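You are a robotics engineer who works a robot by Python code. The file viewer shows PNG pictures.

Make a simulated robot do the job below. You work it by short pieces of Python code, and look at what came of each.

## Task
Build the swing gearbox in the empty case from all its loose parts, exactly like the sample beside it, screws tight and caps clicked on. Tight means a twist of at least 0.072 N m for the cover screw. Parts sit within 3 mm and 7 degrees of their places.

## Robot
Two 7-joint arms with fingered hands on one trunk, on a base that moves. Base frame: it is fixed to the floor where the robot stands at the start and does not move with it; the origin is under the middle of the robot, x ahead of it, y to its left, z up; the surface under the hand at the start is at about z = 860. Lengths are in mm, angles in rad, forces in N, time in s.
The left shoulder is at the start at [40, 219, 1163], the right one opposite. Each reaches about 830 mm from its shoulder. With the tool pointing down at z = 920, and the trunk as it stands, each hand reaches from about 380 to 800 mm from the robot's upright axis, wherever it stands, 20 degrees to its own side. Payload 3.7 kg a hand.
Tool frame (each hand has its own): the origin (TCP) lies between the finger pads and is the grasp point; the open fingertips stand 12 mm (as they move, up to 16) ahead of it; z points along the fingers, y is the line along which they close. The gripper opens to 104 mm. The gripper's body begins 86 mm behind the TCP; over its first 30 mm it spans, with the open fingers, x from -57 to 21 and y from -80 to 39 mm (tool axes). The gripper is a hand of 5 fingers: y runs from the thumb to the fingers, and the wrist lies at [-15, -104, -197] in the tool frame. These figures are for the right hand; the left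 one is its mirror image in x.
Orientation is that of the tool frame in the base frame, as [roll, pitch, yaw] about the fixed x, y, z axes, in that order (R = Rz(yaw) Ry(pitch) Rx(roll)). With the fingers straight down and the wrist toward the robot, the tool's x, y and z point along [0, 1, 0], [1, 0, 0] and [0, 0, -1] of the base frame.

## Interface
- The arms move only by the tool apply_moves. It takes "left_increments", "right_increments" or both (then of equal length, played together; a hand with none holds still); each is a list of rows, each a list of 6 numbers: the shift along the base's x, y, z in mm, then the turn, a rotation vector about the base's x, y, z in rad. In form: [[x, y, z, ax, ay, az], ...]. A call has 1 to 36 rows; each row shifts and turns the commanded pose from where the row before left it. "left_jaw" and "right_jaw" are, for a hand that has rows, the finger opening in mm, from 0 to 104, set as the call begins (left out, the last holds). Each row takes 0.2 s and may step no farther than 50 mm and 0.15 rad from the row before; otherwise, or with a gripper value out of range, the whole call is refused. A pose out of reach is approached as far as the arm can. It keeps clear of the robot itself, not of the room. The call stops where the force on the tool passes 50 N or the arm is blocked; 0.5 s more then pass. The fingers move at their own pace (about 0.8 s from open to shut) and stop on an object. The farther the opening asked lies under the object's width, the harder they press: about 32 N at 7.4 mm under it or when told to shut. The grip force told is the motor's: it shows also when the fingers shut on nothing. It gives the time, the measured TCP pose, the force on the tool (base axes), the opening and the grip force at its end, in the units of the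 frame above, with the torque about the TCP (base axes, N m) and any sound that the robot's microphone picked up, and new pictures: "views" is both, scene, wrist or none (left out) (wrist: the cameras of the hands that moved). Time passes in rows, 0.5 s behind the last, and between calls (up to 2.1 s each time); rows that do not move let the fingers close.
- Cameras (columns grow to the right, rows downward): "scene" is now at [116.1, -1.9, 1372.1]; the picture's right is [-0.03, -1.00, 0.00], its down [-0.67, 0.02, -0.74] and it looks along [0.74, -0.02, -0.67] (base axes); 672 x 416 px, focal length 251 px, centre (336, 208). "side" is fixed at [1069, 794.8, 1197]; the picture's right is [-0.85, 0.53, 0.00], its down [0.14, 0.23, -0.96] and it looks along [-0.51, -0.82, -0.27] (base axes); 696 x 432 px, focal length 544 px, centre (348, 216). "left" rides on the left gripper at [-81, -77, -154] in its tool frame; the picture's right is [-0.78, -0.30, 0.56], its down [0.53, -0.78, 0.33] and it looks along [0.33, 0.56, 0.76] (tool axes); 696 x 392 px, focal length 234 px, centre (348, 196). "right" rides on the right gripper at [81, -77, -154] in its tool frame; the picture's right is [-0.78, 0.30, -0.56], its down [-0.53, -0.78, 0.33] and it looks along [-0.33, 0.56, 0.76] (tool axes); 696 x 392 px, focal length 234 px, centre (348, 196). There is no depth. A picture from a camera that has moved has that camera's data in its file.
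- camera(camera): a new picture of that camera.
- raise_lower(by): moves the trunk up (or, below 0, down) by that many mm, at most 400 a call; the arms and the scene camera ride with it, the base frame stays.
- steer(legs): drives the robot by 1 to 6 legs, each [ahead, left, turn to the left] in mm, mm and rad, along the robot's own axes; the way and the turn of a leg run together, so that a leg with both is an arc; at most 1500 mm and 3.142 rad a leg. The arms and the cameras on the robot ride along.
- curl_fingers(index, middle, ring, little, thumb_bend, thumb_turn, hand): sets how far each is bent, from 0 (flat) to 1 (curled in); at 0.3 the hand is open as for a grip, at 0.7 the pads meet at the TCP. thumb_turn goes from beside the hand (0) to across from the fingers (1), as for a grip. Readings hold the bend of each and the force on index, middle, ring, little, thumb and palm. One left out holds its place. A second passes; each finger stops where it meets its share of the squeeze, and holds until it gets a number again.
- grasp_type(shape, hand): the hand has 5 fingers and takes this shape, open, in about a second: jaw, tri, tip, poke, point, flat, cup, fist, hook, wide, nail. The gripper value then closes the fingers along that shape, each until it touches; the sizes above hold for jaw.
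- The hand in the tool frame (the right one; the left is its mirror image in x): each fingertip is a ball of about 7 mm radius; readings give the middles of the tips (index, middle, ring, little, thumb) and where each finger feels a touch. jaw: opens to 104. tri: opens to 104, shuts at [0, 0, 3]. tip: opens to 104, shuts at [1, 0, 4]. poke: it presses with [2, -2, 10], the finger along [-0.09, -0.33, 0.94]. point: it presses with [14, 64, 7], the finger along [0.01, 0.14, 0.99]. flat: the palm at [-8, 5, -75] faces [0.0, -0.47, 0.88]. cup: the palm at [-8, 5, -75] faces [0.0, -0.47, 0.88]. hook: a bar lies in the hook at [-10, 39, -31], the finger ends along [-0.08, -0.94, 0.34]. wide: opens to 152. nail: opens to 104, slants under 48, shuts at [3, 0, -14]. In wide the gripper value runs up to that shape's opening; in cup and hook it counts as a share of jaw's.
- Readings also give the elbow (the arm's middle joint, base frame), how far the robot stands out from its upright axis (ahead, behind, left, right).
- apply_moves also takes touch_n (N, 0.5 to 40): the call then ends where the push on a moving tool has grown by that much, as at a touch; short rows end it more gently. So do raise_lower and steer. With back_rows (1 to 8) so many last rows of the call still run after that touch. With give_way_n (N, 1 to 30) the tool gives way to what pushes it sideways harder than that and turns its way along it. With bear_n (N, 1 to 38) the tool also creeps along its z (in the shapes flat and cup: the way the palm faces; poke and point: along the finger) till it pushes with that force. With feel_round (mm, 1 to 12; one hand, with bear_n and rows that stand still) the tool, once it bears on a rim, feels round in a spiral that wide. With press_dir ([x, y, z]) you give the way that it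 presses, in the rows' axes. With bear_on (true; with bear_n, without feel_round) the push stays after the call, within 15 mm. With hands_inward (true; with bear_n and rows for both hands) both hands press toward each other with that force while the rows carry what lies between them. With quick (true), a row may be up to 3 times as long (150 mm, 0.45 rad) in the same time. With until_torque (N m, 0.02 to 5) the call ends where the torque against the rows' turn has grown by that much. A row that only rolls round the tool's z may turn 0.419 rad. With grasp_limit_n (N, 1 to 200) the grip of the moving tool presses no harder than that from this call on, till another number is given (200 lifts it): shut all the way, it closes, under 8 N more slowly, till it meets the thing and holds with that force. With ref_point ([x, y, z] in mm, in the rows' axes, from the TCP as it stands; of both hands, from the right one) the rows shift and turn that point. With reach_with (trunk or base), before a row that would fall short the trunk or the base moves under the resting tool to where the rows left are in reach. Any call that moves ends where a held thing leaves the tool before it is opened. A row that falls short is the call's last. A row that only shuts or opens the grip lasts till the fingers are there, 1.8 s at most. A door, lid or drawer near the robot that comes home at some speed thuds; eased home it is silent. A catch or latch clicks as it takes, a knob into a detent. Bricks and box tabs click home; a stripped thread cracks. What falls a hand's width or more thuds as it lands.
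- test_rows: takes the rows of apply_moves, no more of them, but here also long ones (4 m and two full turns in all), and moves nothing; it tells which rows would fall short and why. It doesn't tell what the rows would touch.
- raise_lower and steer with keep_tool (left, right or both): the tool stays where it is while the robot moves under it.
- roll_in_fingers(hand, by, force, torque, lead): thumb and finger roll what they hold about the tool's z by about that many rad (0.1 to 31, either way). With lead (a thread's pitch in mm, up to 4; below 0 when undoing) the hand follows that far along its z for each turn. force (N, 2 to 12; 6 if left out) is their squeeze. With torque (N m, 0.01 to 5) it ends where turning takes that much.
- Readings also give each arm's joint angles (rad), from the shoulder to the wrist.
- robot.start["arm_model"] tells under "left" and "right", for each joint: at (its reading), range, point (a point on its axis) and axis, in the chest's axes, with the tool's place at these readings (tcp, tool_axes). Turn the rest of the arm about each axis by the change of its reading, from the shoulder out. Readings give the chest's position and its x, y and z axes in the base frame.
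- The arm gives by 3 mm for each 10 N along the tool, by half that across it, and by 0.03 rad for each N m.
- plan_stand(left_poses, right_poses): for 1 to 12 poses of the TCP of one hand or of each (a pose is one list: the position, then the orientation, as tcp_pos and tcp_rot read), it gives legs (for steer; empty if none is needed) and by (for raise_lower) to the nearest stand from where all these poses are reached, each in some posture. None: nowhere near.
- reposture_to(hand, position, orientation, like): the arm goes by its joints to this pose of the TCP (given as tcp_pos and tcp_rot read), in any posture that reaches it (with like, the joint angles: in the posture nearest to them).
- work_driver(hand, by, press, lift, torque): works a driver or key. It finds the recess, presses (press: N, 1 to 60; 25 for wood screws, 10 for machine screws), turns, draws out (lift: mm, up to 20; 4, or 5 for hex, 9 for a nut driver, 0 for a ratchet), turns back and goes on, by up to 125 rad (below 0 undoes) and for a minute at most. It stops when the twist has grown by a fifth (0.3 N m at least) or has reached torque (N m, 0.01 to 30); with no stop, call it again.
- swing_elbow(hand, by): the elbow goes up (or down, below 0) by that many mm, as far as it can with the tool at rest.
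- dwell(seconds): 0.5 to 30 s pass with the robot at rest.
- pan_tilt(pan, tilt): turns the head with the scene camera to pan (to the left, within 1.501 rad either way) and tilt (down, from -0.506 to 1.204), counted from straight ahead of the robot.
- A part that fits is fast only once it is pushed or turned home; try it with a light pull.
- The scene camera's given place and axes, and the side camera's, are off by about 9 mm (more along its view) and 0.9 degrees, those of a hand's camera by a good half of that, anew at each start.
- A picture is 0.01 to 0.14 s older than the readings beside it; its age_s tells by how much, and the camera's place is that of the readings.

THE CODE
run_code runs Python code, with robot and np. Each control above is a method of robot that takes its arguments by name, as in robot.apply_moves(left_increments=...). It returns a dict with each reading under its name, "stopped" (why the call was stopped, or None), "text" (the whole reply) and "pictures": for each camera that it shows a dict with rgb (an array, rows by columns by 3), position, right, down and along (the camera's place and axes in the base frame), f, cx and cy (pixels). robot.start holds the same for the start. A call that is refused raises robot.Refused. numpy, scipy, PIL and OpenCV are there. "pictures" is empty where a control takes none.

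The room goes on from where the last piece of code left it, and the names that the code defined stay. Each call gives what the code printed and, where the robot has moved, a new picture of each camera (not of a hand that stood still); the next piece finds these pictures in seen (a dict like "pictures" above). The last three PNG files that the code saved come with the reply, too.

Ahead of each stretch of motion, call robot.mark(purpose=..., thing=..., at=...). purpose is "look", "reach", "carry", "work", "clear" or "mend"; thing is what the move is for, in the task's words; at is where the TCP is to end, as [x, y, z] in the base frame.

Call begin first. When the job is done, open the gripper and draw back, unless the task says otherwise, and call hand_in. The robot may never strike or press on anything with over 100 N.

Request:
begin()

```text
The code runs in /workdir/runs/start0.
clock: 0.0
left_tcp_pos: [449.7, 277.7, 1122.5]
left_tcp_rot: [-3.14, 0.0, 1.573]
left_contact_force: [-0.1, -0.1, -0.7]
left_moment: [0.0, 0.01, -0.01]
left_finger_gap: 103.3
left_grasp_force: 0.0
left_shape: jaw
left_bend: [0.3, 0.3, 0.3, 0.3, 0.3, 0.97]
left_finger forces: [0.0, 0.0, 0.0, 0.1, 0.0, 0.0]
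left_fingertips: [[-6.0, 58.2, 3.0], [11.4, 59.3, 4.7], [27.5, 59.2, 0.1], [43.5, 57.1, -18.7], [0.2, -59.0, 1.6]]
left_joint angles: [1.332, 1.014, -0.672, 2.054, 1.23, -1.84, 0.792]
left_elbow: [217.7, 480.9, 1136.1]
right_tcp_pos: [504.9, -133.7, 1194.9]
right_tcp_rot: [-3.14, 0.0, 1.57]
right_contact_force: [-0.4, 0.5, 0.5]
right_moment: [-0.02, -0.01, -0.02]
right_finger_gap: 103.5
right_grasp_force: 0.0
right_shape: jaw
right_bend: [0.3, 0.3, 0.3, 0.3, 0.3, 0.97]
right_finger forces: [0.1, 0.0, 0.0, 0.0, 0.0, 0.0]
right_fingertips: [[6.2, 57.2, 3.0], [-10.6, 59.1, 4.1], [-28.3, 59.2, -1.0], [-42.9, 56.8, -18.9], [-0.4, -59.1, 2.1]]
right_joint angles: [1.737, 0.553, -1.005, 1.71, 1.19, -1.897, 0.977]
right_elbow: [313.1, -371.7, 1218.6]
trunk travel left (down, up): [-400.0, 71.0]
robot x, y, heading: [3.7, 0.1, -0.004]
stands out: [581.0, 343.0, 561.0, 447.0]
chest position: [3.4, 1.2, 1162.0]
chest axes: [[1.0, 0.0, -0.0022], [0.0, 1.0, -0.0007], [0.0022, 0.0007, 1.0]]
head pan, tilt: [-0.031, 0.733]
at 0 s; pictures: scene, right, left, side
```

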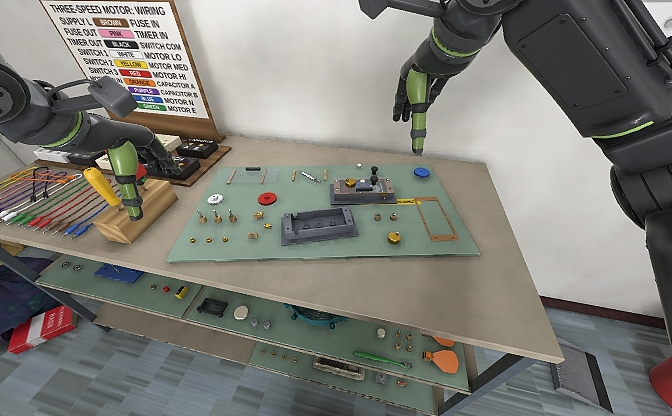

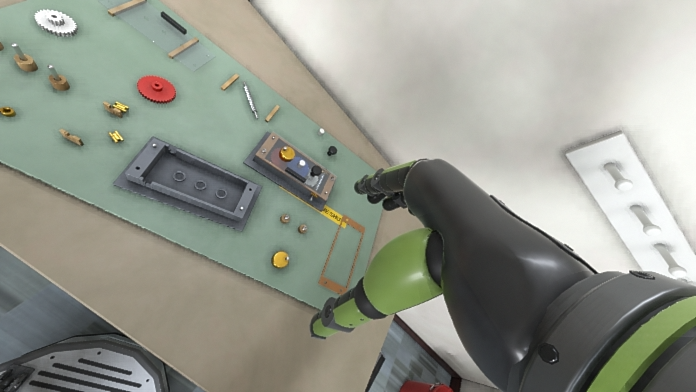

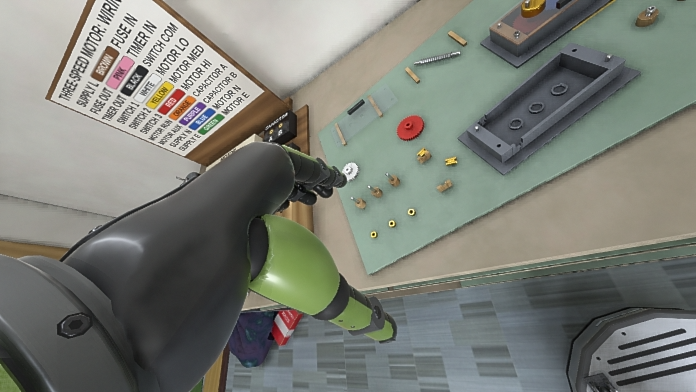

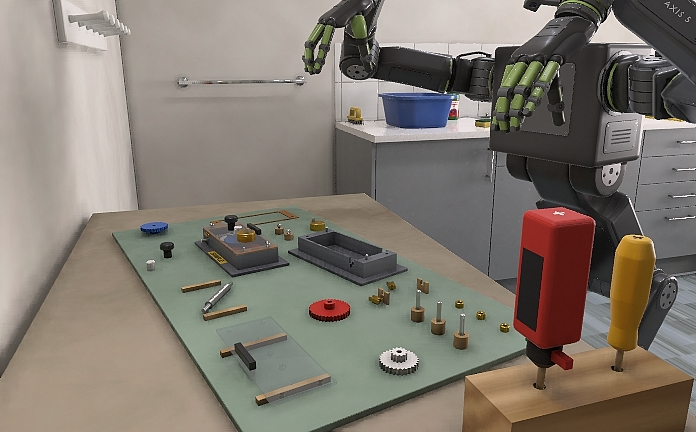

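```python
from PIL import Image
import cv2, os
print(os.getcwd())
print(robot.start.keys())
P=robot.start['pictures']
for k,v in P.items():
    print(k, {a:(b if a!='rgb' else b.shape) for a,b in v.items()})
def crop(pic,x0,y0,x1,y1,s,name):
    im=pic['rgb'] if isinstance(pic,dict) else pic
    c=Image.fromarray(np.asarray(im).astype(np.uint8)).crop((x0,y0,x1,y1)).resize((int((x1-x0)*s),int((y1-y0)*s)),Image.LANCZOS)
    c.save(name)
crop(P['scene'],150,140,500,280,4,'a.png')
crop(P['right'],0,0,400,320,3.5,'b.png')
crop(P['side'],100,190,540,432,3.2,'c.png')
print(robot.start['arm_model'])
```

```text
/workdir/runs/start0
dict_keys(['stopped', 'text', 'clock', 'left_tcp_pos', 'left_tcp_rot', 'left_contact_force', 'left_moment', 'left_finger_gap', 'left_grasp_force', 'left_shape', 'left_bend', 'left_finger forces', 'left_fingertips', 'left_joint angles', 'left_elbow', 'right_tcp_pos', 'right_tcp_rot', 'right_contact_force', 'right_moment', 'right_finger_gap', 'right_grasp_force', 'right_shape', 'right_bend', 'right_finger forces', 'right_fingertips', 'right_joint angles', 'right_elbow', 'trunk travel left (down, up)', 'robot x, y, heading', 'stands out', 'chest position', 'chest axes', 'head pan, tilt', 'pictures', 'arm_model'])
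scene {'position': array([ 116.1,   -1.9, 1372.1]), 'right': array([-3.130e-02, -9.995e-01,  8.000e-04]), 'down': array([-0.67  ,  0.0204, -0.7421]), 'along': array([ 0.7417, -0.0238, -0.6703]), 'f': 250.6, 'cx': 336.0, 'cy': 208.0, 'age_s': 0.038, 'rgb': (416, 672, 3)}
right {'position': array([ 427.8,  -55.1, 1346.4]), 'right': array([ 0.2967, -0.7763,  0.5561]), 'down': array([-0.7785, -0.5339, -0.3298]), 'along': array([ 0.553 , -0.3351, -0.7628]), 'f': 234.1, 'cx': 348.0, 'cy': 196.0, 'age_s': 0.034, 'rgb': (392, 696, 3)}
left {'position': array([ 373.1,  196.9, 1277.6]), 'right': array([-0.297 , -0.7775, -0.5543]), 'down': array([-0.7768,  0.5342, -0.3332]), 'along': array([ 0.5552,  0.3316, -0.7627]), 'f': 234.1, 'cx': 348.0, 'cy': 196.0, 'age_s': 0.039, 'rgb': (392, 696, 3)}
side {'position': array([1069. ,  794.8, 1197. ]), 'right': array([-0.8495,  0.5276,  0.    ]), 'down': array([ 0.1435,  0.231 , -0.9623]), 'along': array([-0.5077, -0.8175, -0.2719]), 'f': 543.9, 'cx': 348.0, 'cy': 216.0, 'age_s': 0.095, 'rgb': (432, 696, 3)}
{'left': {'at': [1.33116, 1.01404, -0.67125, 2.05478, 1.23081, -1.8401, 0.79273], 'range': [[-1.15192, 2.96706], [-0.40143, 2.56563], [-2.56563, 2.56563], [0.03491, 2.51327], [-2.86234, 2.86234], [-2.00713, 2.00713], [-3.00197, 3.00197]], 'point': [[37.4, 149.8, 0.8], [37.4, 218.3, 0.8], [86.3, 299.1, -10.9], [214.3, 481.0, -25.7], [265.3, 428.7, 36.3], [340.6, 292.0, 159.9], [373.9, 292.0, 116.1]], 'axis': [[0.0, -1.0, -0.0007], [0.2352, -0.0007, 0.9719], [-0.5137, -0.849, 0.1237], [0.4999, -0.4133, -0.7611], [-0.3782, 0.6864, -0.6211], [-0.5678, -0.7019, -0.43], [-0.6042, 0.0006, 0.7968]], 'slides': [False, False, False, False, False, False, False], 'tcp': [445.7, 276.8, -37.0], 'tool_axes': [[0.0004, 1.0, -0.0005], [1.0, -0.0004, 0.003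], [0.003, -0.0005, -1.0]]}, 'right': {'at': [1.73608, 0.55309, -1.00601, 1.71007, 1.18979, -1.8977, 0.97721], 'range': [[-1.15192, 2.96706], [-0.40143, 2.56563], [-2.56563, 2.56563], [0.03491, 2.51327], [-2.86234, 2.86234], [-2.00713, 2.00713], [-3.00197, 3.00197]], 'point': [[37.4, -151.5, 0.6], [37.4, -220.0, 0.5], [117.3, -270.0, 14.0], [310.5, -372.3, 57.4], [349.5, -307.2, 116.0], [395.0, -151.1, 230.8], [428.2, -151.0, 187.0]], 'axis': [[0.0, -1.0, -0.0007], [0.1667, 0.0007, -0.986], [0.839, -0.5254, 0.1415], [-0.4181, -0.4561, 0.7856], [0.2283, 0.7843, 0.5768], [0.6607, -0.56, 0.4999], [0.6039, 0.0009, -0.7971]], 'slides': [False, False, False, False, False, False, False], 'tcp': [499.9, -135.8, 33.8], 'tool_axes': [[0.0, 1.0, 0.0011], [1.0, 0.0, 0.0026], [0.0026, 0.0011, -1.0]]}}
at 0 s; pictures: a.png, b.png, c.png
```

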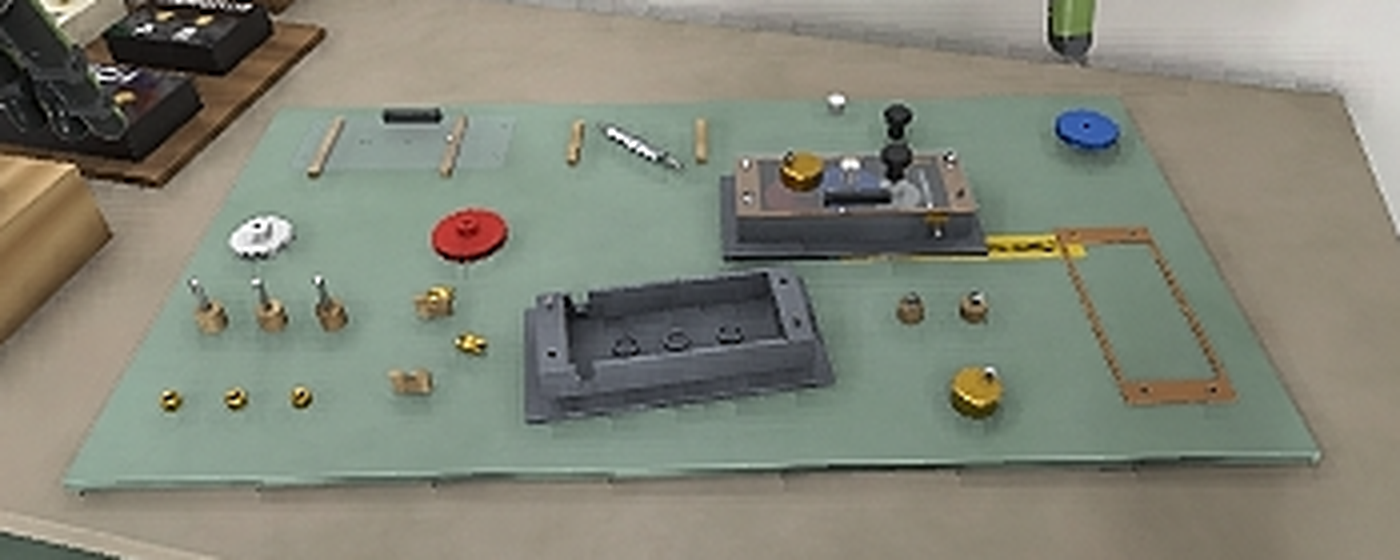

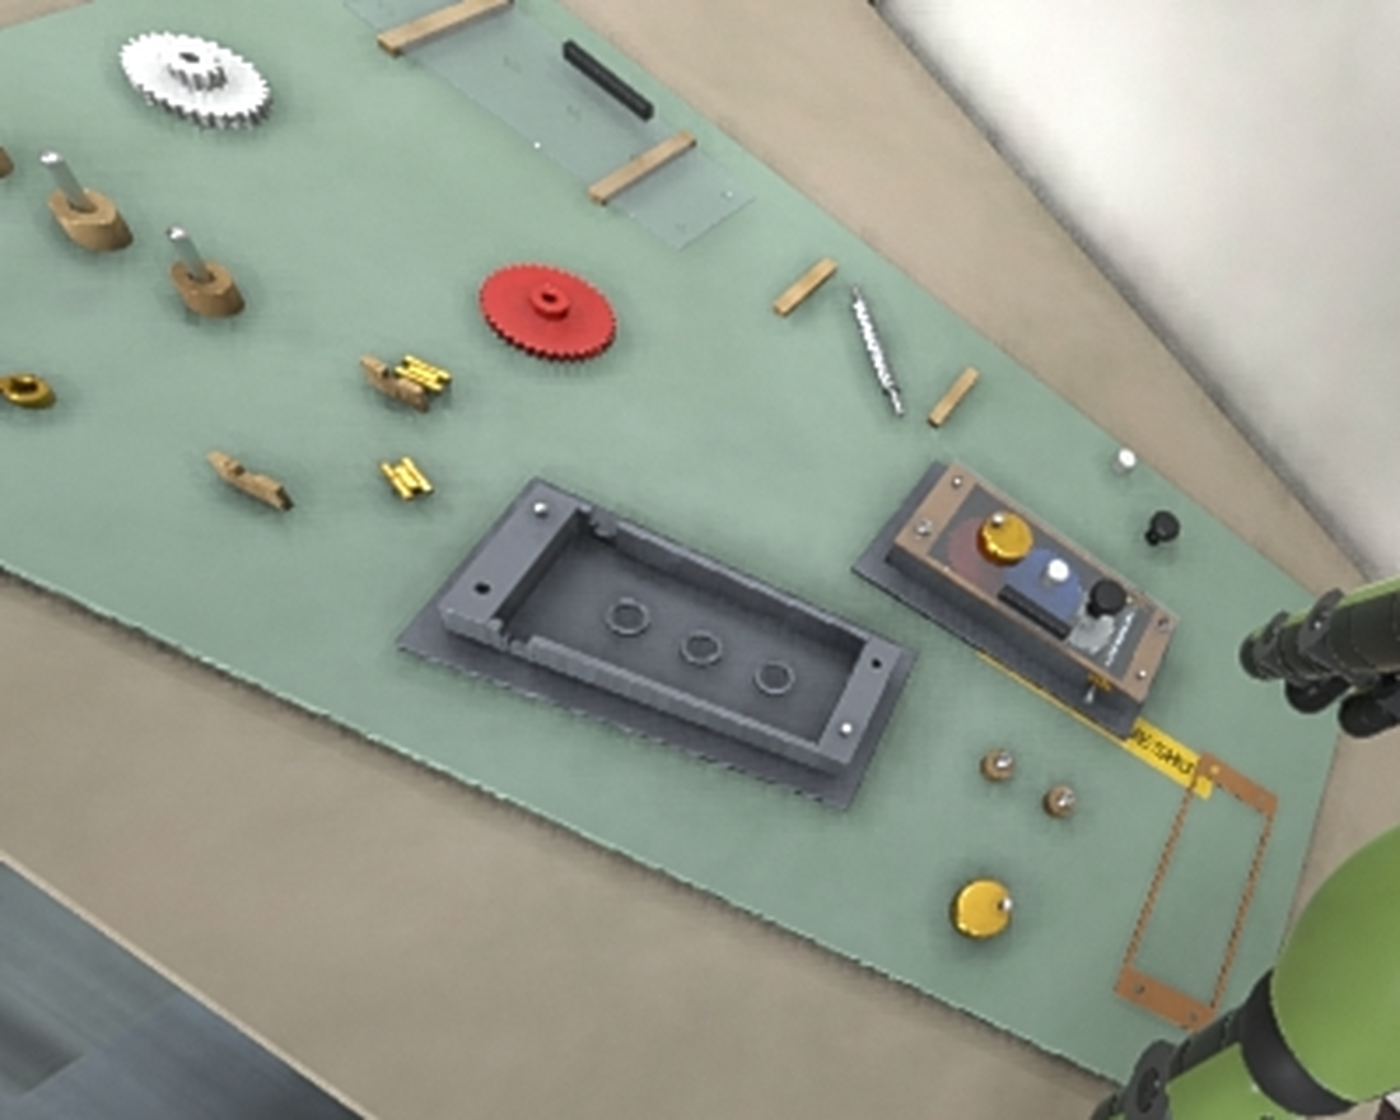

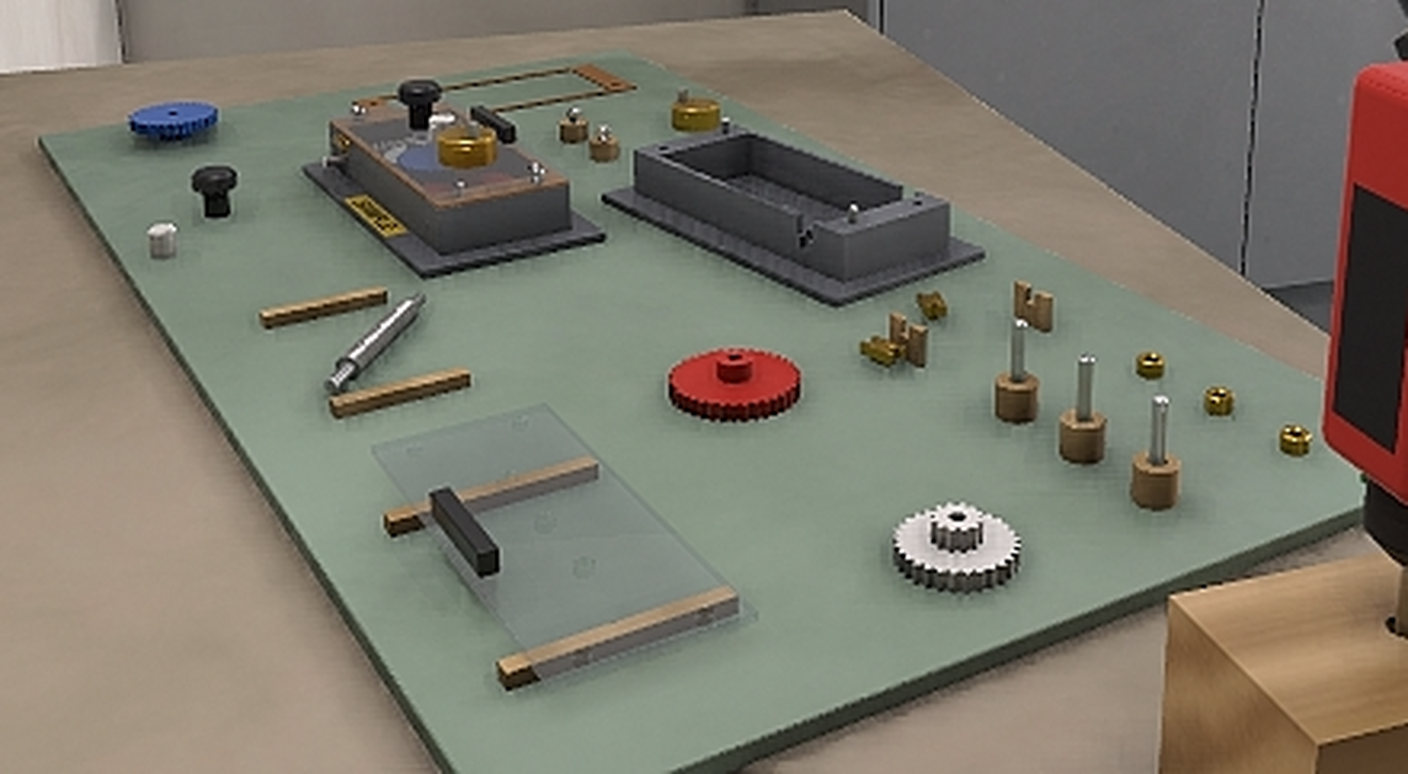

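```python
def avg(cam,n=6):
    ps=[robot.camera(camera=cam)['pictures'][cam] for i in range(n)]
    p=dict(ps[-1]); p['rgb']=np.mean([q['rgb'].astype(float) for q in ps],0)
    return p
r=robot.camera(camera='side'); print(r.keys(), r.get('clock'), r['text'])
P0={k:avg(k,4) for k in ['scene','side','left','right']}
crop(P0['left'],320,0,696,290,3.7,'a.png')
crop(P0['right'],235,120,355,220,11,'b.png')
crop(P0['side'],180,205,420,295,6,'c.png')
```

```text
dict_keys(['stopped', 'text', 'taken', 'pictures']) None taken
at 0 s; pictures: a.png, b.png, c.png
```

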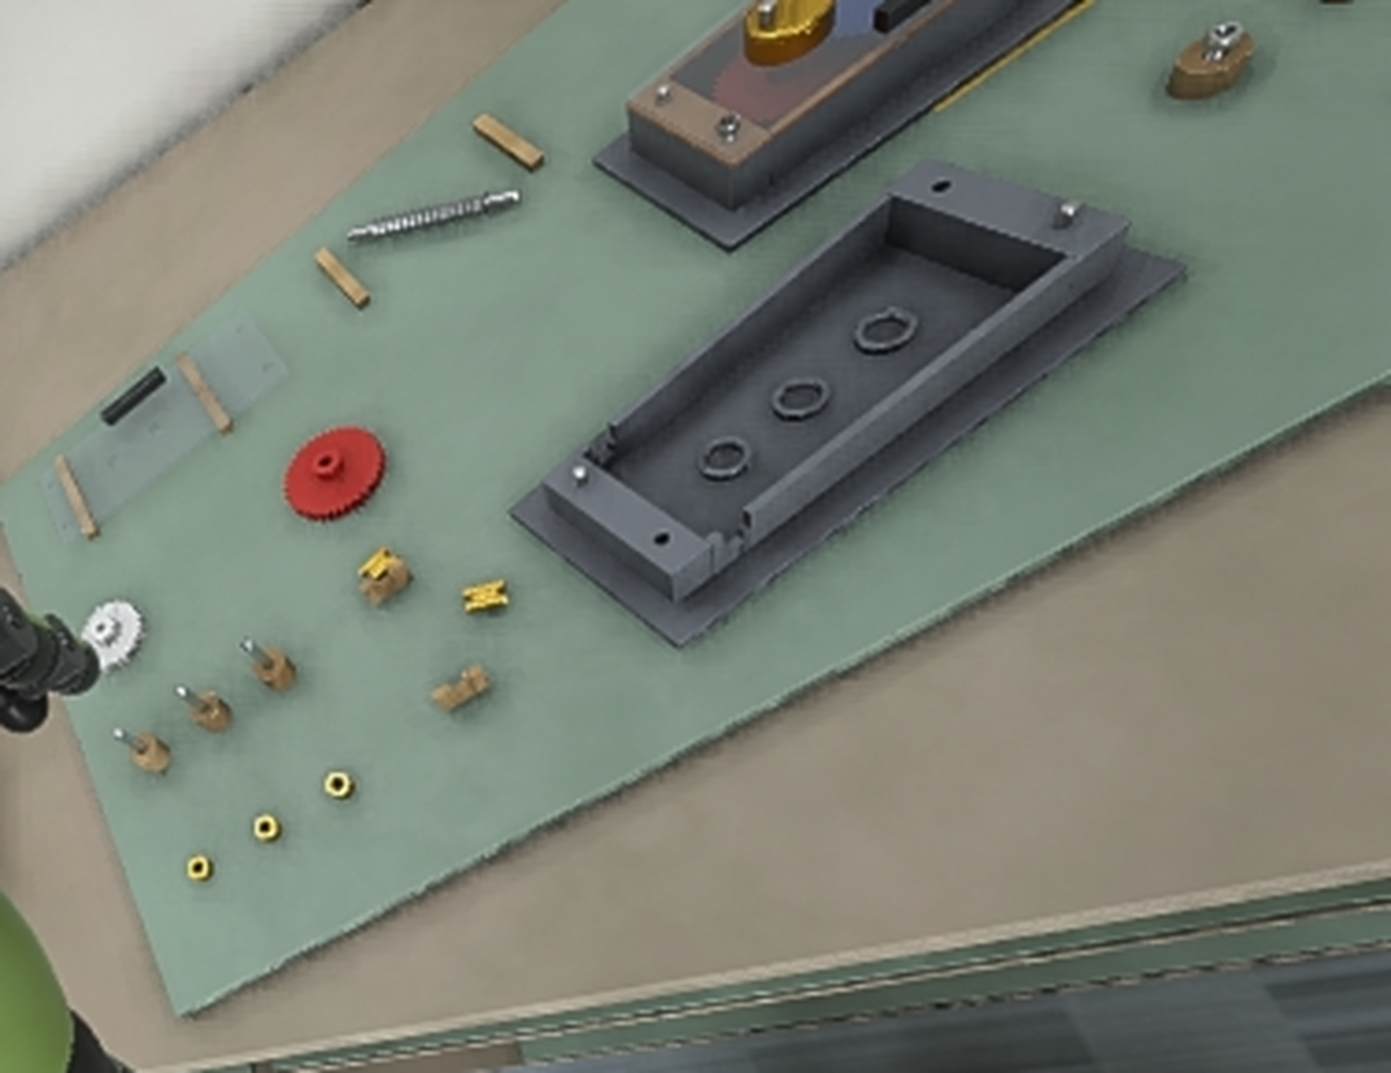

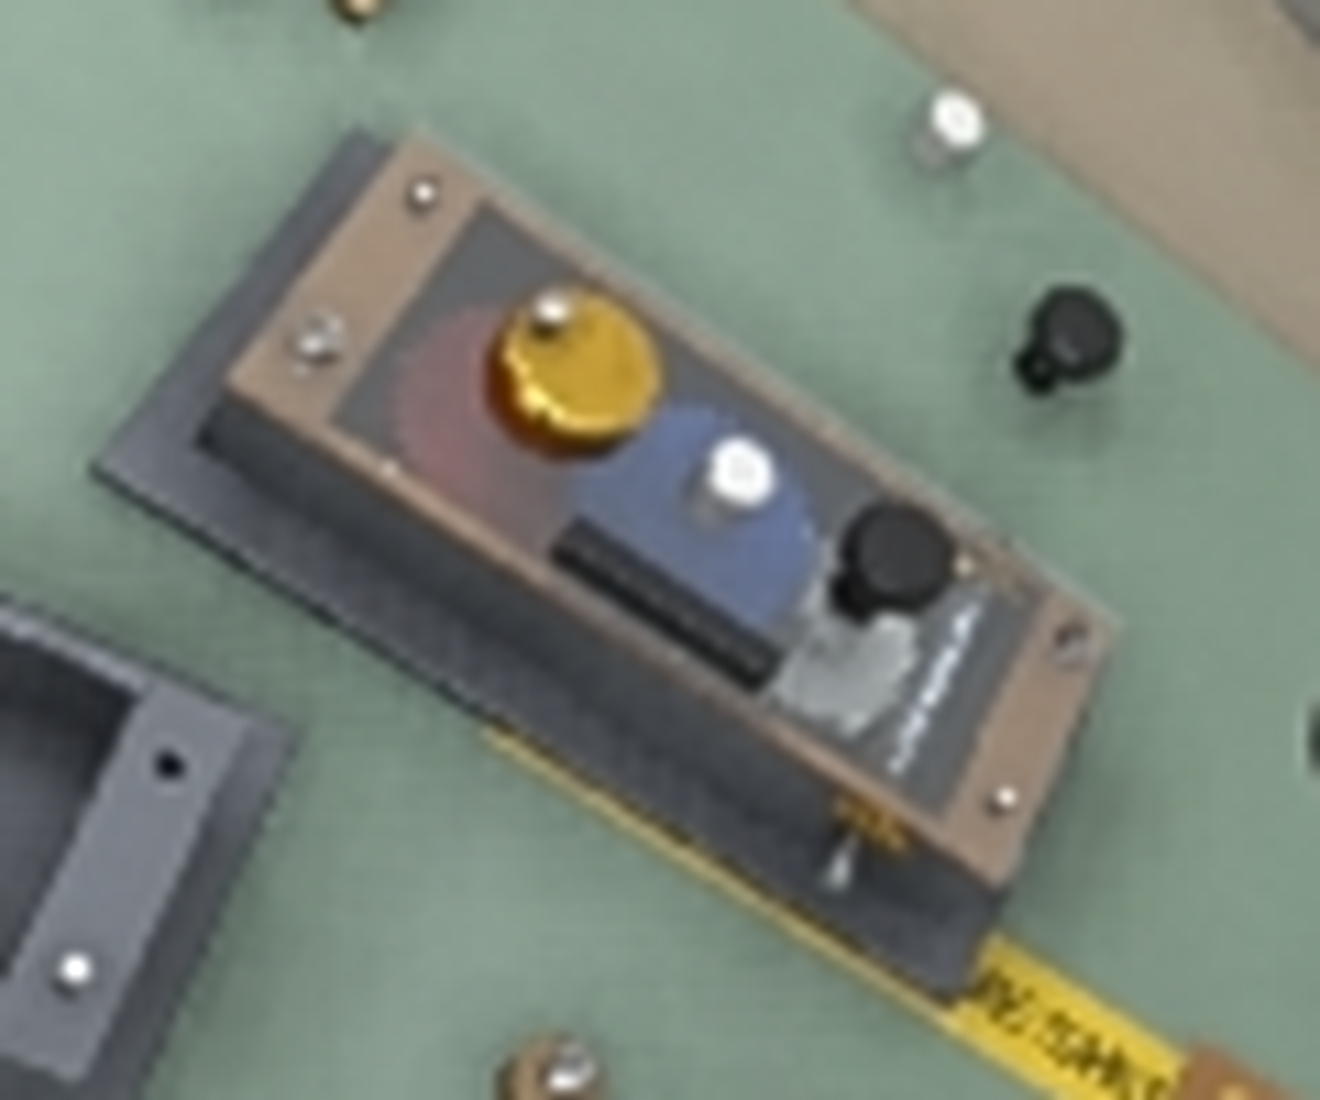

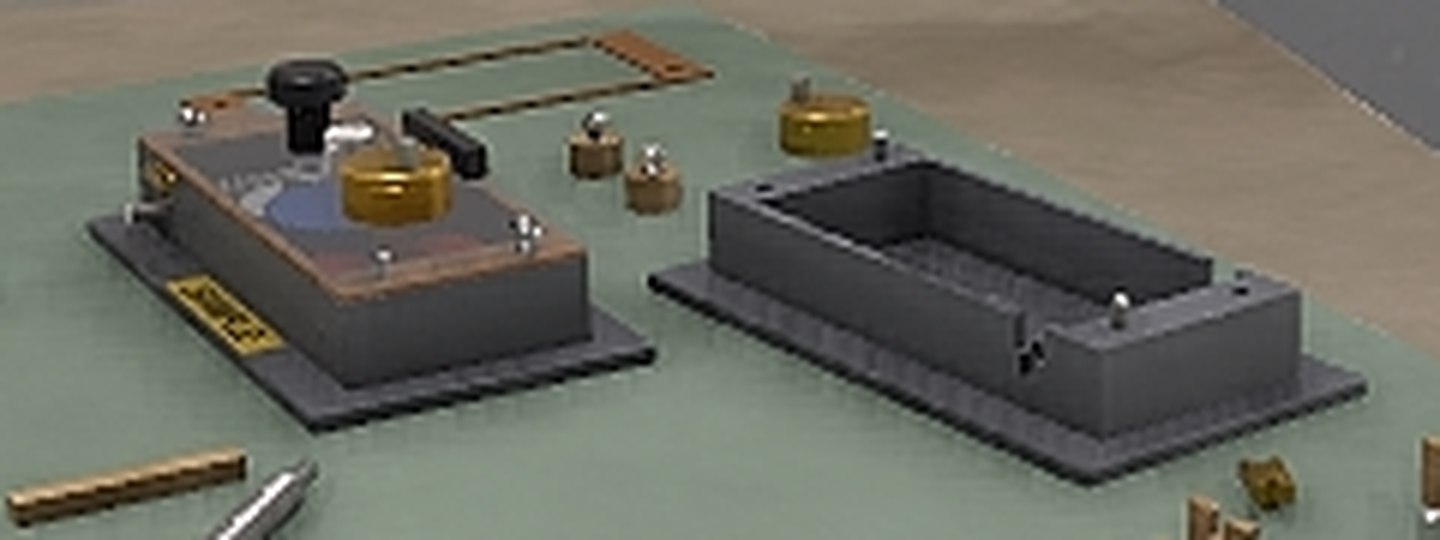

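```python
from scipy.spatial.transform import Rotation as Rot
from scipy.optimize import least_squares
from PIL import ImageDraw
np.set_printoptions(precision=2,suppress=True,linewidth=160)
def camR(p): return np.array([p['right'],p['down'],p['along']])
def proj(p,X):
    X=np.atleast_2d(np.asarray(X,float)); c=(X-p['position'])@camR(p).T
    return np.c_[p['cx']+p['f']*c[:,0]/c[:,2],p['cy']+p['f']*c[:,1]/c[:,2]]
def ray(p,u,v):
    d=camR(p).T@np.array([(u-p['cx'])/p['f'],(v-p['cy'])/p['f'],1.]); return d/np.linalg.norm(d)
def onz(p,u,v,z):
    d=ray(p,u,v); return p['position']+d*(z-p['position'][2])/d[2]
def tri(obs):
    A=np.zeros((3,3));b=np.zeros(3)
    for p,u,v in obs:
        d=ray(p,u,v);M=np.eye(3)-np.outer(d,d);A+=M;b+=M@p['position']
    X=np.linalg.solve(A,b)
    return X,[ (proj(p,X)[0]-[u,v]).round(1).tolist() for p,u,v in obs]
def view(pic,x0,y0,x1,y1,s,name,pts=None,step=10,gamma=1.0,lines=None):
    im=np.asarray(pic['rgb']).astype(float)
    im=(255*(im/255)**gamma).astype(np.uint8)
    c=Image.fromarray(im).crop((x0,y0,x1,y1)).resize((int((x1-x0)*s),int((y1-y0)*s)),Image.BICUBIC)
    d=ImageDraw.Draw(c)
    for x in range((x0//step+1)*step,x1,step):
        d.line([((x-x0)*s,0),((x-x0)*s,8)],fill=(255,255,0)); d.text(((x-x0)*s+2,8),str(x),fill=(255,255,0))
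    for y in range((y0//step+1)*step,y1,step):
        d.line([(0,(y-y0)*s),(8,(y-y0)*s)],fill=(255,255,0)); d.text((10,(y-y0)*s-5),str(y),fill=(255,255,0))
    if pts is not None:
        for u,v in np.atleast_2d(pts):
            X,Y=(u-x0)*s,(v-y0)*s
            d.line([(X-4,Y),(X+4,Y)],fill=(255,0,255)); d.line([(X,Y-4),(X,Y+4)],fill=(255,0,255))
    if lines is not None:
        for L in lines:
            d.line([((u-x0)*s,(v-y0)*s) for u,v in L],fill=(0,255,255))
    c.save(name)
def ortho(p,z,xr,yr,s,name=None,grid=10,gamma=1.0):
    # top view: up = +x, left = +y
    H=int((xr[1]-xr[0])*s);W=int((yr[1]-yr[0])*s)
    xs=xr[1]-(np.arange(H)+.5)/s; ys=yr[1]-(np.arange(W)+.5)/s
    X,Y=np.meshgrid(xs,ys,indexing='ij')
    uv=proj(p,np.c_[X.ravel(),Y.ravel(),np.full(X.size,z)])-0.5
    im=np.asarray(p['rgb']).astype(np.float32); im=255*(im/255)**gamma
    o=cv2.remap(im.astype(np.float32),uv[:,0].reshape(H,W).astype(np.float32),uv[:,1].reshape(H,W).astype(np.float32),cv2.INTER_CUBIC)
    c=Image.fromarray(np.clip(o,0,255).astype(np.uint8)); d=ImageDraw.Draw(c)
    if grid:
        for x in range(int(xr[0]//grid+1)*grid,int(xr[1]),grid):
            r=(xr[1]-x)*s; d.line([(0,r),(8,r)],fill=(255,255,0)); d.text((10,r-5),str(x),fill=(255,255,0))
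        for y in range(int(yr[0]//grid+1)*grid,int(yr[1]),grid):
            r=(yr[1]-y)*s; d.line([(r,0),(r,8)],fill=(255,255,0)); d.text((r+2,8),str(y),fill=(255,255,0))
    if name: c.save(name)
    return c
S,D,L,R=P0['scene'],P0['side'],P0['left'],P0['right']
sc=lambda X,Y:(S,150+X/4,140+Y/4)
rg=lambda X,Y:(R,X/3.5,Y/3.5)
sd=lambda X,Y:(D,100+X/3.2,190+Y/3.2)
lf=lambda X,Y:(L,320+X/3.7,Y/3.7)
sd2=lambda X,Y:(D,180+X/6,205+Y/6)
rg2=lambda X,Y:(R,235+X/11,120+Y/11)
F={
'holeL':[sc(552,353),rg(482,588),lf(661,539),sd2(1241,289)],
'holeR':[sc(783,281),rg(876,663),lf(941,186),sd2(764,188)],
'pinL':[rg(541,509),lf(580,472),sd2(1121,299)],
'pinR':[rg(846,728),lf(1069,208),sd2(881,134)],
'ring1':[sc(626,346),rg(627,616),lf(724,457)],
'ring2':[sc(677,340),rg(701,647),lf(801,397)],
'ring3':[sc(730,334),rg(774,677),lf(886,329)],
'baseNL':[sc(526,419),rg(398,647),lf(679,643),sd2(1366,383)],
'baseFL':[sc(526,309),rg(535,479),lf(511,512),sd2(1090,477)],
'baseNR':[sc(835,381),rg(848,808),lf(1188,265)],
'baseFR':[rg(917,654),sd2(648,277)],
'b1':[sc(171,396),lf(198,867),sd(1295,431)],
'b2':[sc(235,395),lf(265,826),sd(1219,393)],
'b3':[sc(301,394),lf(337,783),sd(1150,357),rg(22,385)],
's1':[sc(194,284),lf(120,734),sd(1160,399)],
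's2':[sc(257,283),lf(182,690),sd(1086,357),rg(49,158)],
's3':[sc(319,281),lf(247,644),sd(1020,322),rg(176,233)],
'red':[sc(467,220),lf(325,461),sd(734,357),rg(549,297)],
'white':[sc(258,226),lf(102,627),sd(957,516),rg(190,58)],
'blue':[sc(1086,126),sd(173,113)],
'wcap':[sc(836,99),sd(162,228),rg2(958,117)],
'knob':[sc(898,113),sd(214,173),rg2(1076,330)],
'crankpin':[sc(990,372),rg(1005,904),sd2(800,80)],
'scr1':[sc(911,299),rg(1003,762),sd2(653,150),lf(1226,35)],
'scr2':[sc(978,298),rg(1066,798),sd2(596,117)],
'matNL':[sc(66,484),lf(182,1012)],
'matFR':[sc(1122,97),sd(40,138)],
'matNR':[sc(1322,455),sd(632,52)],
'sbaseNL':[sc(724,256),rg2(92,465),lf(732,246),sd2(655,350)],
'sbaseFL':[rg2(357,128),lf(595,158),sd2(315,425)],
'spinL':[rg2(423,191),lf(664,91),sd2(385,257)],
'sscrL':[rg2(318,340),lf(730,122),sd2(526,222)],
'swcap':[rg2(742,470),sc(850,163),sd2(350,130)],
'sknob':[rg2(900,553),sc(896,154),sd2(307,70)],
'wormA':[rg(854,287),lf(349,235),sd(331,386),sc(600,124)],
'wormB':[rg(901,414),lf(519,196),sd(422,298),sc(683,167)],
'k1':[rg(423,373),lf(379,565),sd(880,350)],
'k2':[rg(407,478),lf(485,595),sd(932,304),sc(471,343)],
}
for k,o in F.items():
    X,e=tri(o); print(k,X,e)
```

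```text
holeL [566.04 102.21 896.06] [[2.3, 0.5], [-1.0, 0.5], [-5.2, 3.5], [-1.6, -2.6]]
holeR [632.46 -52.92 896.26] [[2.5, -0.1], [-0.5, 0.4], [-7.8, 7.5], [-1.0, -3.4]]
pinL [609.82 105.24 901.98] [[0.8, 1.6], [-2.4, 3.4], [-2.5, -2.4]]
pinR [587.75 -62.9  903.5 ] [[1.1, 2.0], [-6.8, 6.8], [-2.0, -3.2]]
ring1 [589.08  56.45 884.8 ] [[2.3, -1.5], [-2.4, 0.9], [-2.7, 2.2]]
ring2 [593.02  22.18 885.97] [[2.2, -1.6], [-2.3, 1.0], [-2.9, 2.5]]
ring3 [597.44 -13.77 887.15] [[2.2, -1.9], [-2.2, 1.1], [-3.2, 3.0]]
baseNL [534.32 118.02 867.14] [[2.8, 0.9], [-1.6, 0.1], [-5.7, 3.2], [-1.9, -2.7]]
baseFL [636.94 132.87 866.97] [[1.9, 0.7], [-1.0, 0.4], [-3.8, 3.0], [-2.3, -2.8]]
baseNR [555.15 -81.11 884.94] [[2.2, -2.1], [-2.1, 1.5], [-4.8, 3.6]]
baseFR [665.58 -68.51 863.36] [[-1.1, 0.5], [-1.3, -0.5]]
b1 [558.22 356.15 870.09] [[1.1, 1.0], [-1.9, 0.4], [-0.9, -1.0]]
b2 [558.41 313.86 869.92] [[1.5, 0.8], [-2.2, 0.9], [-0.9, -1.2]]
b3 [559.05 270.96 869.88] [[1.6, 0.5], [-2.7, 0.9], [-1.5, -1.0], [-1.5, 0.7]]
s1 [633.67 356.16 903.2 ] [[1.4, 0.1], [-1.4, 1.2], [-0.4, -0.6]]
s2 [634.26 313.1  903.66] [[1.5, -0.3], [-1.5, 1.4], [-1.2, -0.5], [-1.5, 0.3]]
s3 [634.59 270.9  903.8 ] [[1.5, -0.2], [-1.7, 1.8], [-1.6, -0.9], [-1.4, 0.3]]
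red [725.98 188.46 879.94] [[1.7, 0.3], [-2.2, 2.5], [-1.9, -2.2], [-0.8, 0.1]]
white [726.72 350.79 879.12] [[1.2, -0.2], [-1.2, 1.2], [-1.7, -0.7], [-1.4, 0.2]]
blue [ 843.8  -324.63  876.48] [[-0.2, 0.5], [-0.6, -0.8]]
wcap [ 898.59 -114.62  875.66] [[1.0, -0.0], [-1.3, -1.0], [-1.9, -0.4]]
knob [ 858.07 -164.02  884.84] [[0.9, 0.3], [-1.0, -1.0], [-1.4, -0.6]]
crankpin [ 552.52 -179.4   882.89] [[0.9, 0.6], [-1.8, -0.7], [-1.1, -0.9]]
scr1 [ 625.35 -143.91  883.75] [[2.7, -0.3], [-0.3, 0.3], [-0.6, -3.4], [-11.4, 10.1]]
scr2 [ 627.36 -187.04  879.13] [[0.7, 0.3], [-1.6, -0.3], [-1.1, -0.8]]
matNL [490.2  390.19 874.82] [[1.2, -0.3], [-0.7, 1.1]]
matFR [ 916.9  -383.81  857.29] [[-0.3, 0.9], [-1.0, -1.4]]
matNR [ 493.04 -375.97  859.4 ] [[-1.1, 1.9], [-1.6, -1.7]]
sbaseNL [690.79 -11.38 868.49] [[2.1, 0.2], [-0.1, 0.4], [-5.5, 5.7], [-1.4, -3.6]]
sbaseFL [794.6  -13.97 866.86] [[0.5, 1.3], [-2.2, 4.6], [-2.8, -3.9]]
spinL [763.7  -34.06 903.45] [[0.7, 1.2], [-2.4, 5.2], [-2.2, -3.7]]
sscrL [719.68 -35.25 905.04] [[1.1, 1.1], [-2.9, 5.4], [-1.8, -3.3]]
swcap [ 744.05 -107.21  914.11] [[-2.0, -0.7], [1.1, 0.4], [-1.3, -1.1]]
sknob [ 743.1  -142.1   923.49] [[-1.8, -0.8], [1.1, 0.2], [-0.8, -0.7]]
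wormA [876.29  97.66 868.55] [[-0.8, 0.1], [-1.6, 3.5], [-2.1, -3.1], [1.5, -0.2]]
wormB [807.97  23.34 868.86] [[-0.7, 0.7], [-2.5, 4.0], [-2.1, -3.3], [1.3, -0.2]]
k1 [654.22 194.96 868.03] [[0.7, 1.9], [-1.9, 1.8], [-2.3, -1.8]]
k2 [603.3  165.86 869.37] [[-1.1, 0.6], [-3.7, 2.8], [-1.9, -2.2], [2.1, 0.3]]
at 0 s; pictures: none, as the robot has not moved
```

```python
def adj(p,x):
    q=dict(p); Rm=Rot.from_rotvec(x[3:6]).as_matrix()@camR(p)
    q['right'],q['down'],q['along']=Rm; q['position']=p['position']+camR(p).T@x[:3]
    q['f']=p['f']*(1+x[7]) if len(x)>7 else p['f']
    q['k1']=x[6] if len(x)>6 else 0
    return q
def proj(p,X):
    X=np.atleast_2d(np.asarray(X,float)); c=(X-p['position'])@camR(p).T
    a=c[:,:2]/c[:,2:3]; a=a*(1+p.get('k1',0)*(a**2).sum(1,keepdims=True))
    return a*p['f']+[p['cx'],p['cy']]
def ray(p,u,v):
    a0=np.array([(u-p['cx'])/p['f'],(v-p['cy'])/p['f']]);a=a0.copy()
    for i in range(20): a=a0/(1+p.get('k1',0)*(a@a))
    d=camR(p).T@np.r_[a,1.]; return d/np.linalg.norm(d)
cams=[S,D,L,R]; idx={id(c):i for i,c in enumerate(cams)}
names=list(F); X0=np.array([tri(F[k])[0] for k in names])
def run(kp,fp):
    def res(v):
        cs=v[:32].reshape(4,8); Xs=v[32:].reshape(-1,3)
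        cc=[adj(c,x) for c,x in zip(cams,cs)]
        r=[]
        for k,X in zip(names,Xs):
            for p,u,w in F[k]: r+=list((proj(cc[idx[id(p)]],X)[0]-[u,w])/0.4)
        for i,x in enumerate(cs):
            s=1 if i<2 else .55
            r+=list(x[:3]/(5.5*s))+list(x[3:6]/(0.009*s))+[x[6]/kp,x[7]/fp]
        return np.array(r)
    o=least_squares(res,np.r_[np.zeros(32),X0.ravel()],loss='soft_l1',x_scale=np.r_[np.tile([5,5,5,.01,.01,.01,kp,fp],4),np.ones(X0.size)])
    return o
for kp,fp in [(1e-5,1e-5),(0.05,1e-5),(0.05,0.02)]:
    o=run(kp,fp); print(kp,fp,o.cost); print((o.x[:32].reshape(4,8)*[1,1,1,1000,1000,1000,100,100]))
    if kp>1e-3 and fp<1e-3: ob=o
for k,X in zip(names,ob.x[32:].reshape(-1,3)): print(k,X)
```

```text
1e-05 1e-05 38.50143729381581
[[ 7.18  0.89 -2.89 -2.38  0.57 -1.44  0.   -0.  ]
 [ 0.58 -1.88  1.15 -4.19  3.71 -1.66 -0.    0.  ]
 [ 1.27  1.04 11.02 -1.51  6.51 -6.3   0.    0.  ]
 [ 0.8  -2.41 -2.31  4.31 -0.02  4.15  0.   -0.  ]]
0.05 1e-05 37.72816584206214
[[ 7.95  0.97 -3.57 -2.01  1.37 -1.55  0.98 -0.  ]
 [ 0.62 -1.95  1.6  -3.08  4.33 -1.95 -0.61  0.  ]
 [ 0.9   1.32 11.8  -2.38  4.75 -6.22  0.17  0.  ]
 [ 1.   -2.51 -1.74  4.39  0.36  4.51  0.05 -0.  ]]
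0.05 0.02 34.124496484988306
[[  7.5   -1.16   0.05  -1.87   1.57  -0.61   1.14  -0.46]
 [  2.23  -2.4   -0.45 -10.45   1.51  -3.93  -1.62   2.01]
 [  1.25   1.7    2.11  -4.88   3.76  -6.4    0.29   1.57]
 [  0.67  -1.75  -0.91   5.77   1.19   3.34   0.09  -0.99]]
holeL [566.92 101.95 896.56]
holeR [634.01 -53.5  895.19]
pinL [610.59 107.52 903.66]
pinR [589.66 -59.53 903.55]
ring1 [595.65  57.23 873.8 ]
ring2 [600.39  22.18 873.47]
ring3 [605.6  -14.79 873.61]
baseNL [535.42 117.39 867.72]
baseFL [637.09 132.16 867.48]
baseNR [563.58 -84.56 868.11]
baseFR [665.87 -70.2  867.39]
b1 [559.06 353.54 872.44]
b2 [559.44 311.61 872.26]
b3 [559.14 269.12 872.33]
s1 [633.74 352.84 905.49]
s2 [633.55 310.36 906.27]
s3 [634.01 268.75 906.14]
red [725.42 187.23 880.94]
white [725.36 347.8  881.18]
blue [ 844.88 -333.    879.13]
wcap [ 898.74 -118.91  878.19]
knob [ 858.42 -168.38  887.34]
crankpin [ 552.03 -183.89  885.58]
scr1 [ 627.39 -144.97  881.78]
scr2 [ 627.11 -191.29  881.9 ]
matNL [499.62 396.36 862.14]
matFR [ 918.37 -392.43  859.21]
matNR [ 491.36 -384.28  860.82]
sbaseNL [691.73 -12.03 867.94]
sbaseFL [794.87 -11.59 867.1 ]
spinL [764.46 -31.29 903.4 ]
sscrL [720.79 -32.26 905.08]
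swcap [ 743.66 -111.42  916.64]
sknob [ 743.04 -146.39  926.28]
wormA [876.05  96.82 868.76]
wormB [808.15  23.51 868.92]
k1 [654.13 196.05 870.52]
k2 [603.57 164.99 870.72]
at 0 s; pictures: none, as the robot has not moved
```

```python
cs=ob.x[:32].reshape(4,8); Sc,Dc,Lc,Rc=[adj(c,x) for c,x in zip(cams,cs)]
for uv in [(0,238),(250,292),(562,357),(485,163),(230,136)]: print(uv,onz(Sc,*uv,858))
print('yellow top',tri([(Sc,89,171),(Dc,636,238)]))
print('yellow base',tri([(Sc,119,210),(Dc,618,370)]))
print('red base',onz(Dc,540,386,tri([(Sc,119,210),(Dc,618,370)])[0][2]))
dn=[-np.pi,0,np.pi/2]
for nm,lp,rp in [('L bush',[[559,353,875]+dn],None),('L case',[[600,20,880]+dn],None),('L cover',[[880,230,885]+dn],None),('R blue',None,[[845,-333,875]+dn]),('R wcap',None,[[899,-119,872]+dn]),('R worm',None,[[842,60,870]+dn]),('R case',None,[[600,60,880]+dn]),
  ('all',[[559,353,875]+dn,[600,-20,880]+dn,[880,230,885]+dn],[[845,-333,875]+dn,[899,-119,872]+dn,[842,60,870]+dn,[600,60,880]+dn,[552,-184,875]+dn])]:
    kw={}
    if lp: kw['left_poses']=lp
    if rp: kw['right_poses']=rp
    print(nm,robot.plan_stand(**kw)['text'])
ortho(Sc,862,(350,1000),(-450,700),1.2,'a.png',grid=50)
view(D,440,190,696,432,5,'b.png')
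view(S,0,60,240,260,5,'c.png')
```

```text
(0, 238) [594.88 877.16 858.  ]
(250, 292) [410.79 174.22 858.  ]
(562, 357) [ 262.61 -429.53  858.  ]
(485, 163) [ 923.99 -604.25  858.  ]
(230, 136) [1186.53  435.48  858.  ]
yellow top (array([ 615.81,  539.58, 1051.07]), [[-0.3, -0.0], [-0.6, 0.1]])
yellow base (array([621.4 , 545.68, 925.82]), [[0.5, -0.1], [1.3, -0.1]])
red base [704.58 524.35 925.82]
L bush legs: []
by: 0.0
L case legs: []
by: -100.0
L cover legs: [[75.0, 150.0, 0.0], [0.0, 0.0, -1.047]]
by: -100.0
R blue legs: [[75.0, -75.0, 0.0], [0.0, 0.0, 1.047]]
by: -100.0
R wcap legs: [[75.0, 0.0, 0.0], [0.0, 0.0, 1.047]]
by: -100.0
R worm legs: [[150.0, 225.0, 0.0], [0.0, 0.0, 0.262]]
by: -100.0
R case legs: [[75.0, 0.0, 0.0]]
by: 0.0
all legs: None
by: None
at 0 s; pictures: scene, side, a.png, b.png, c.png
```

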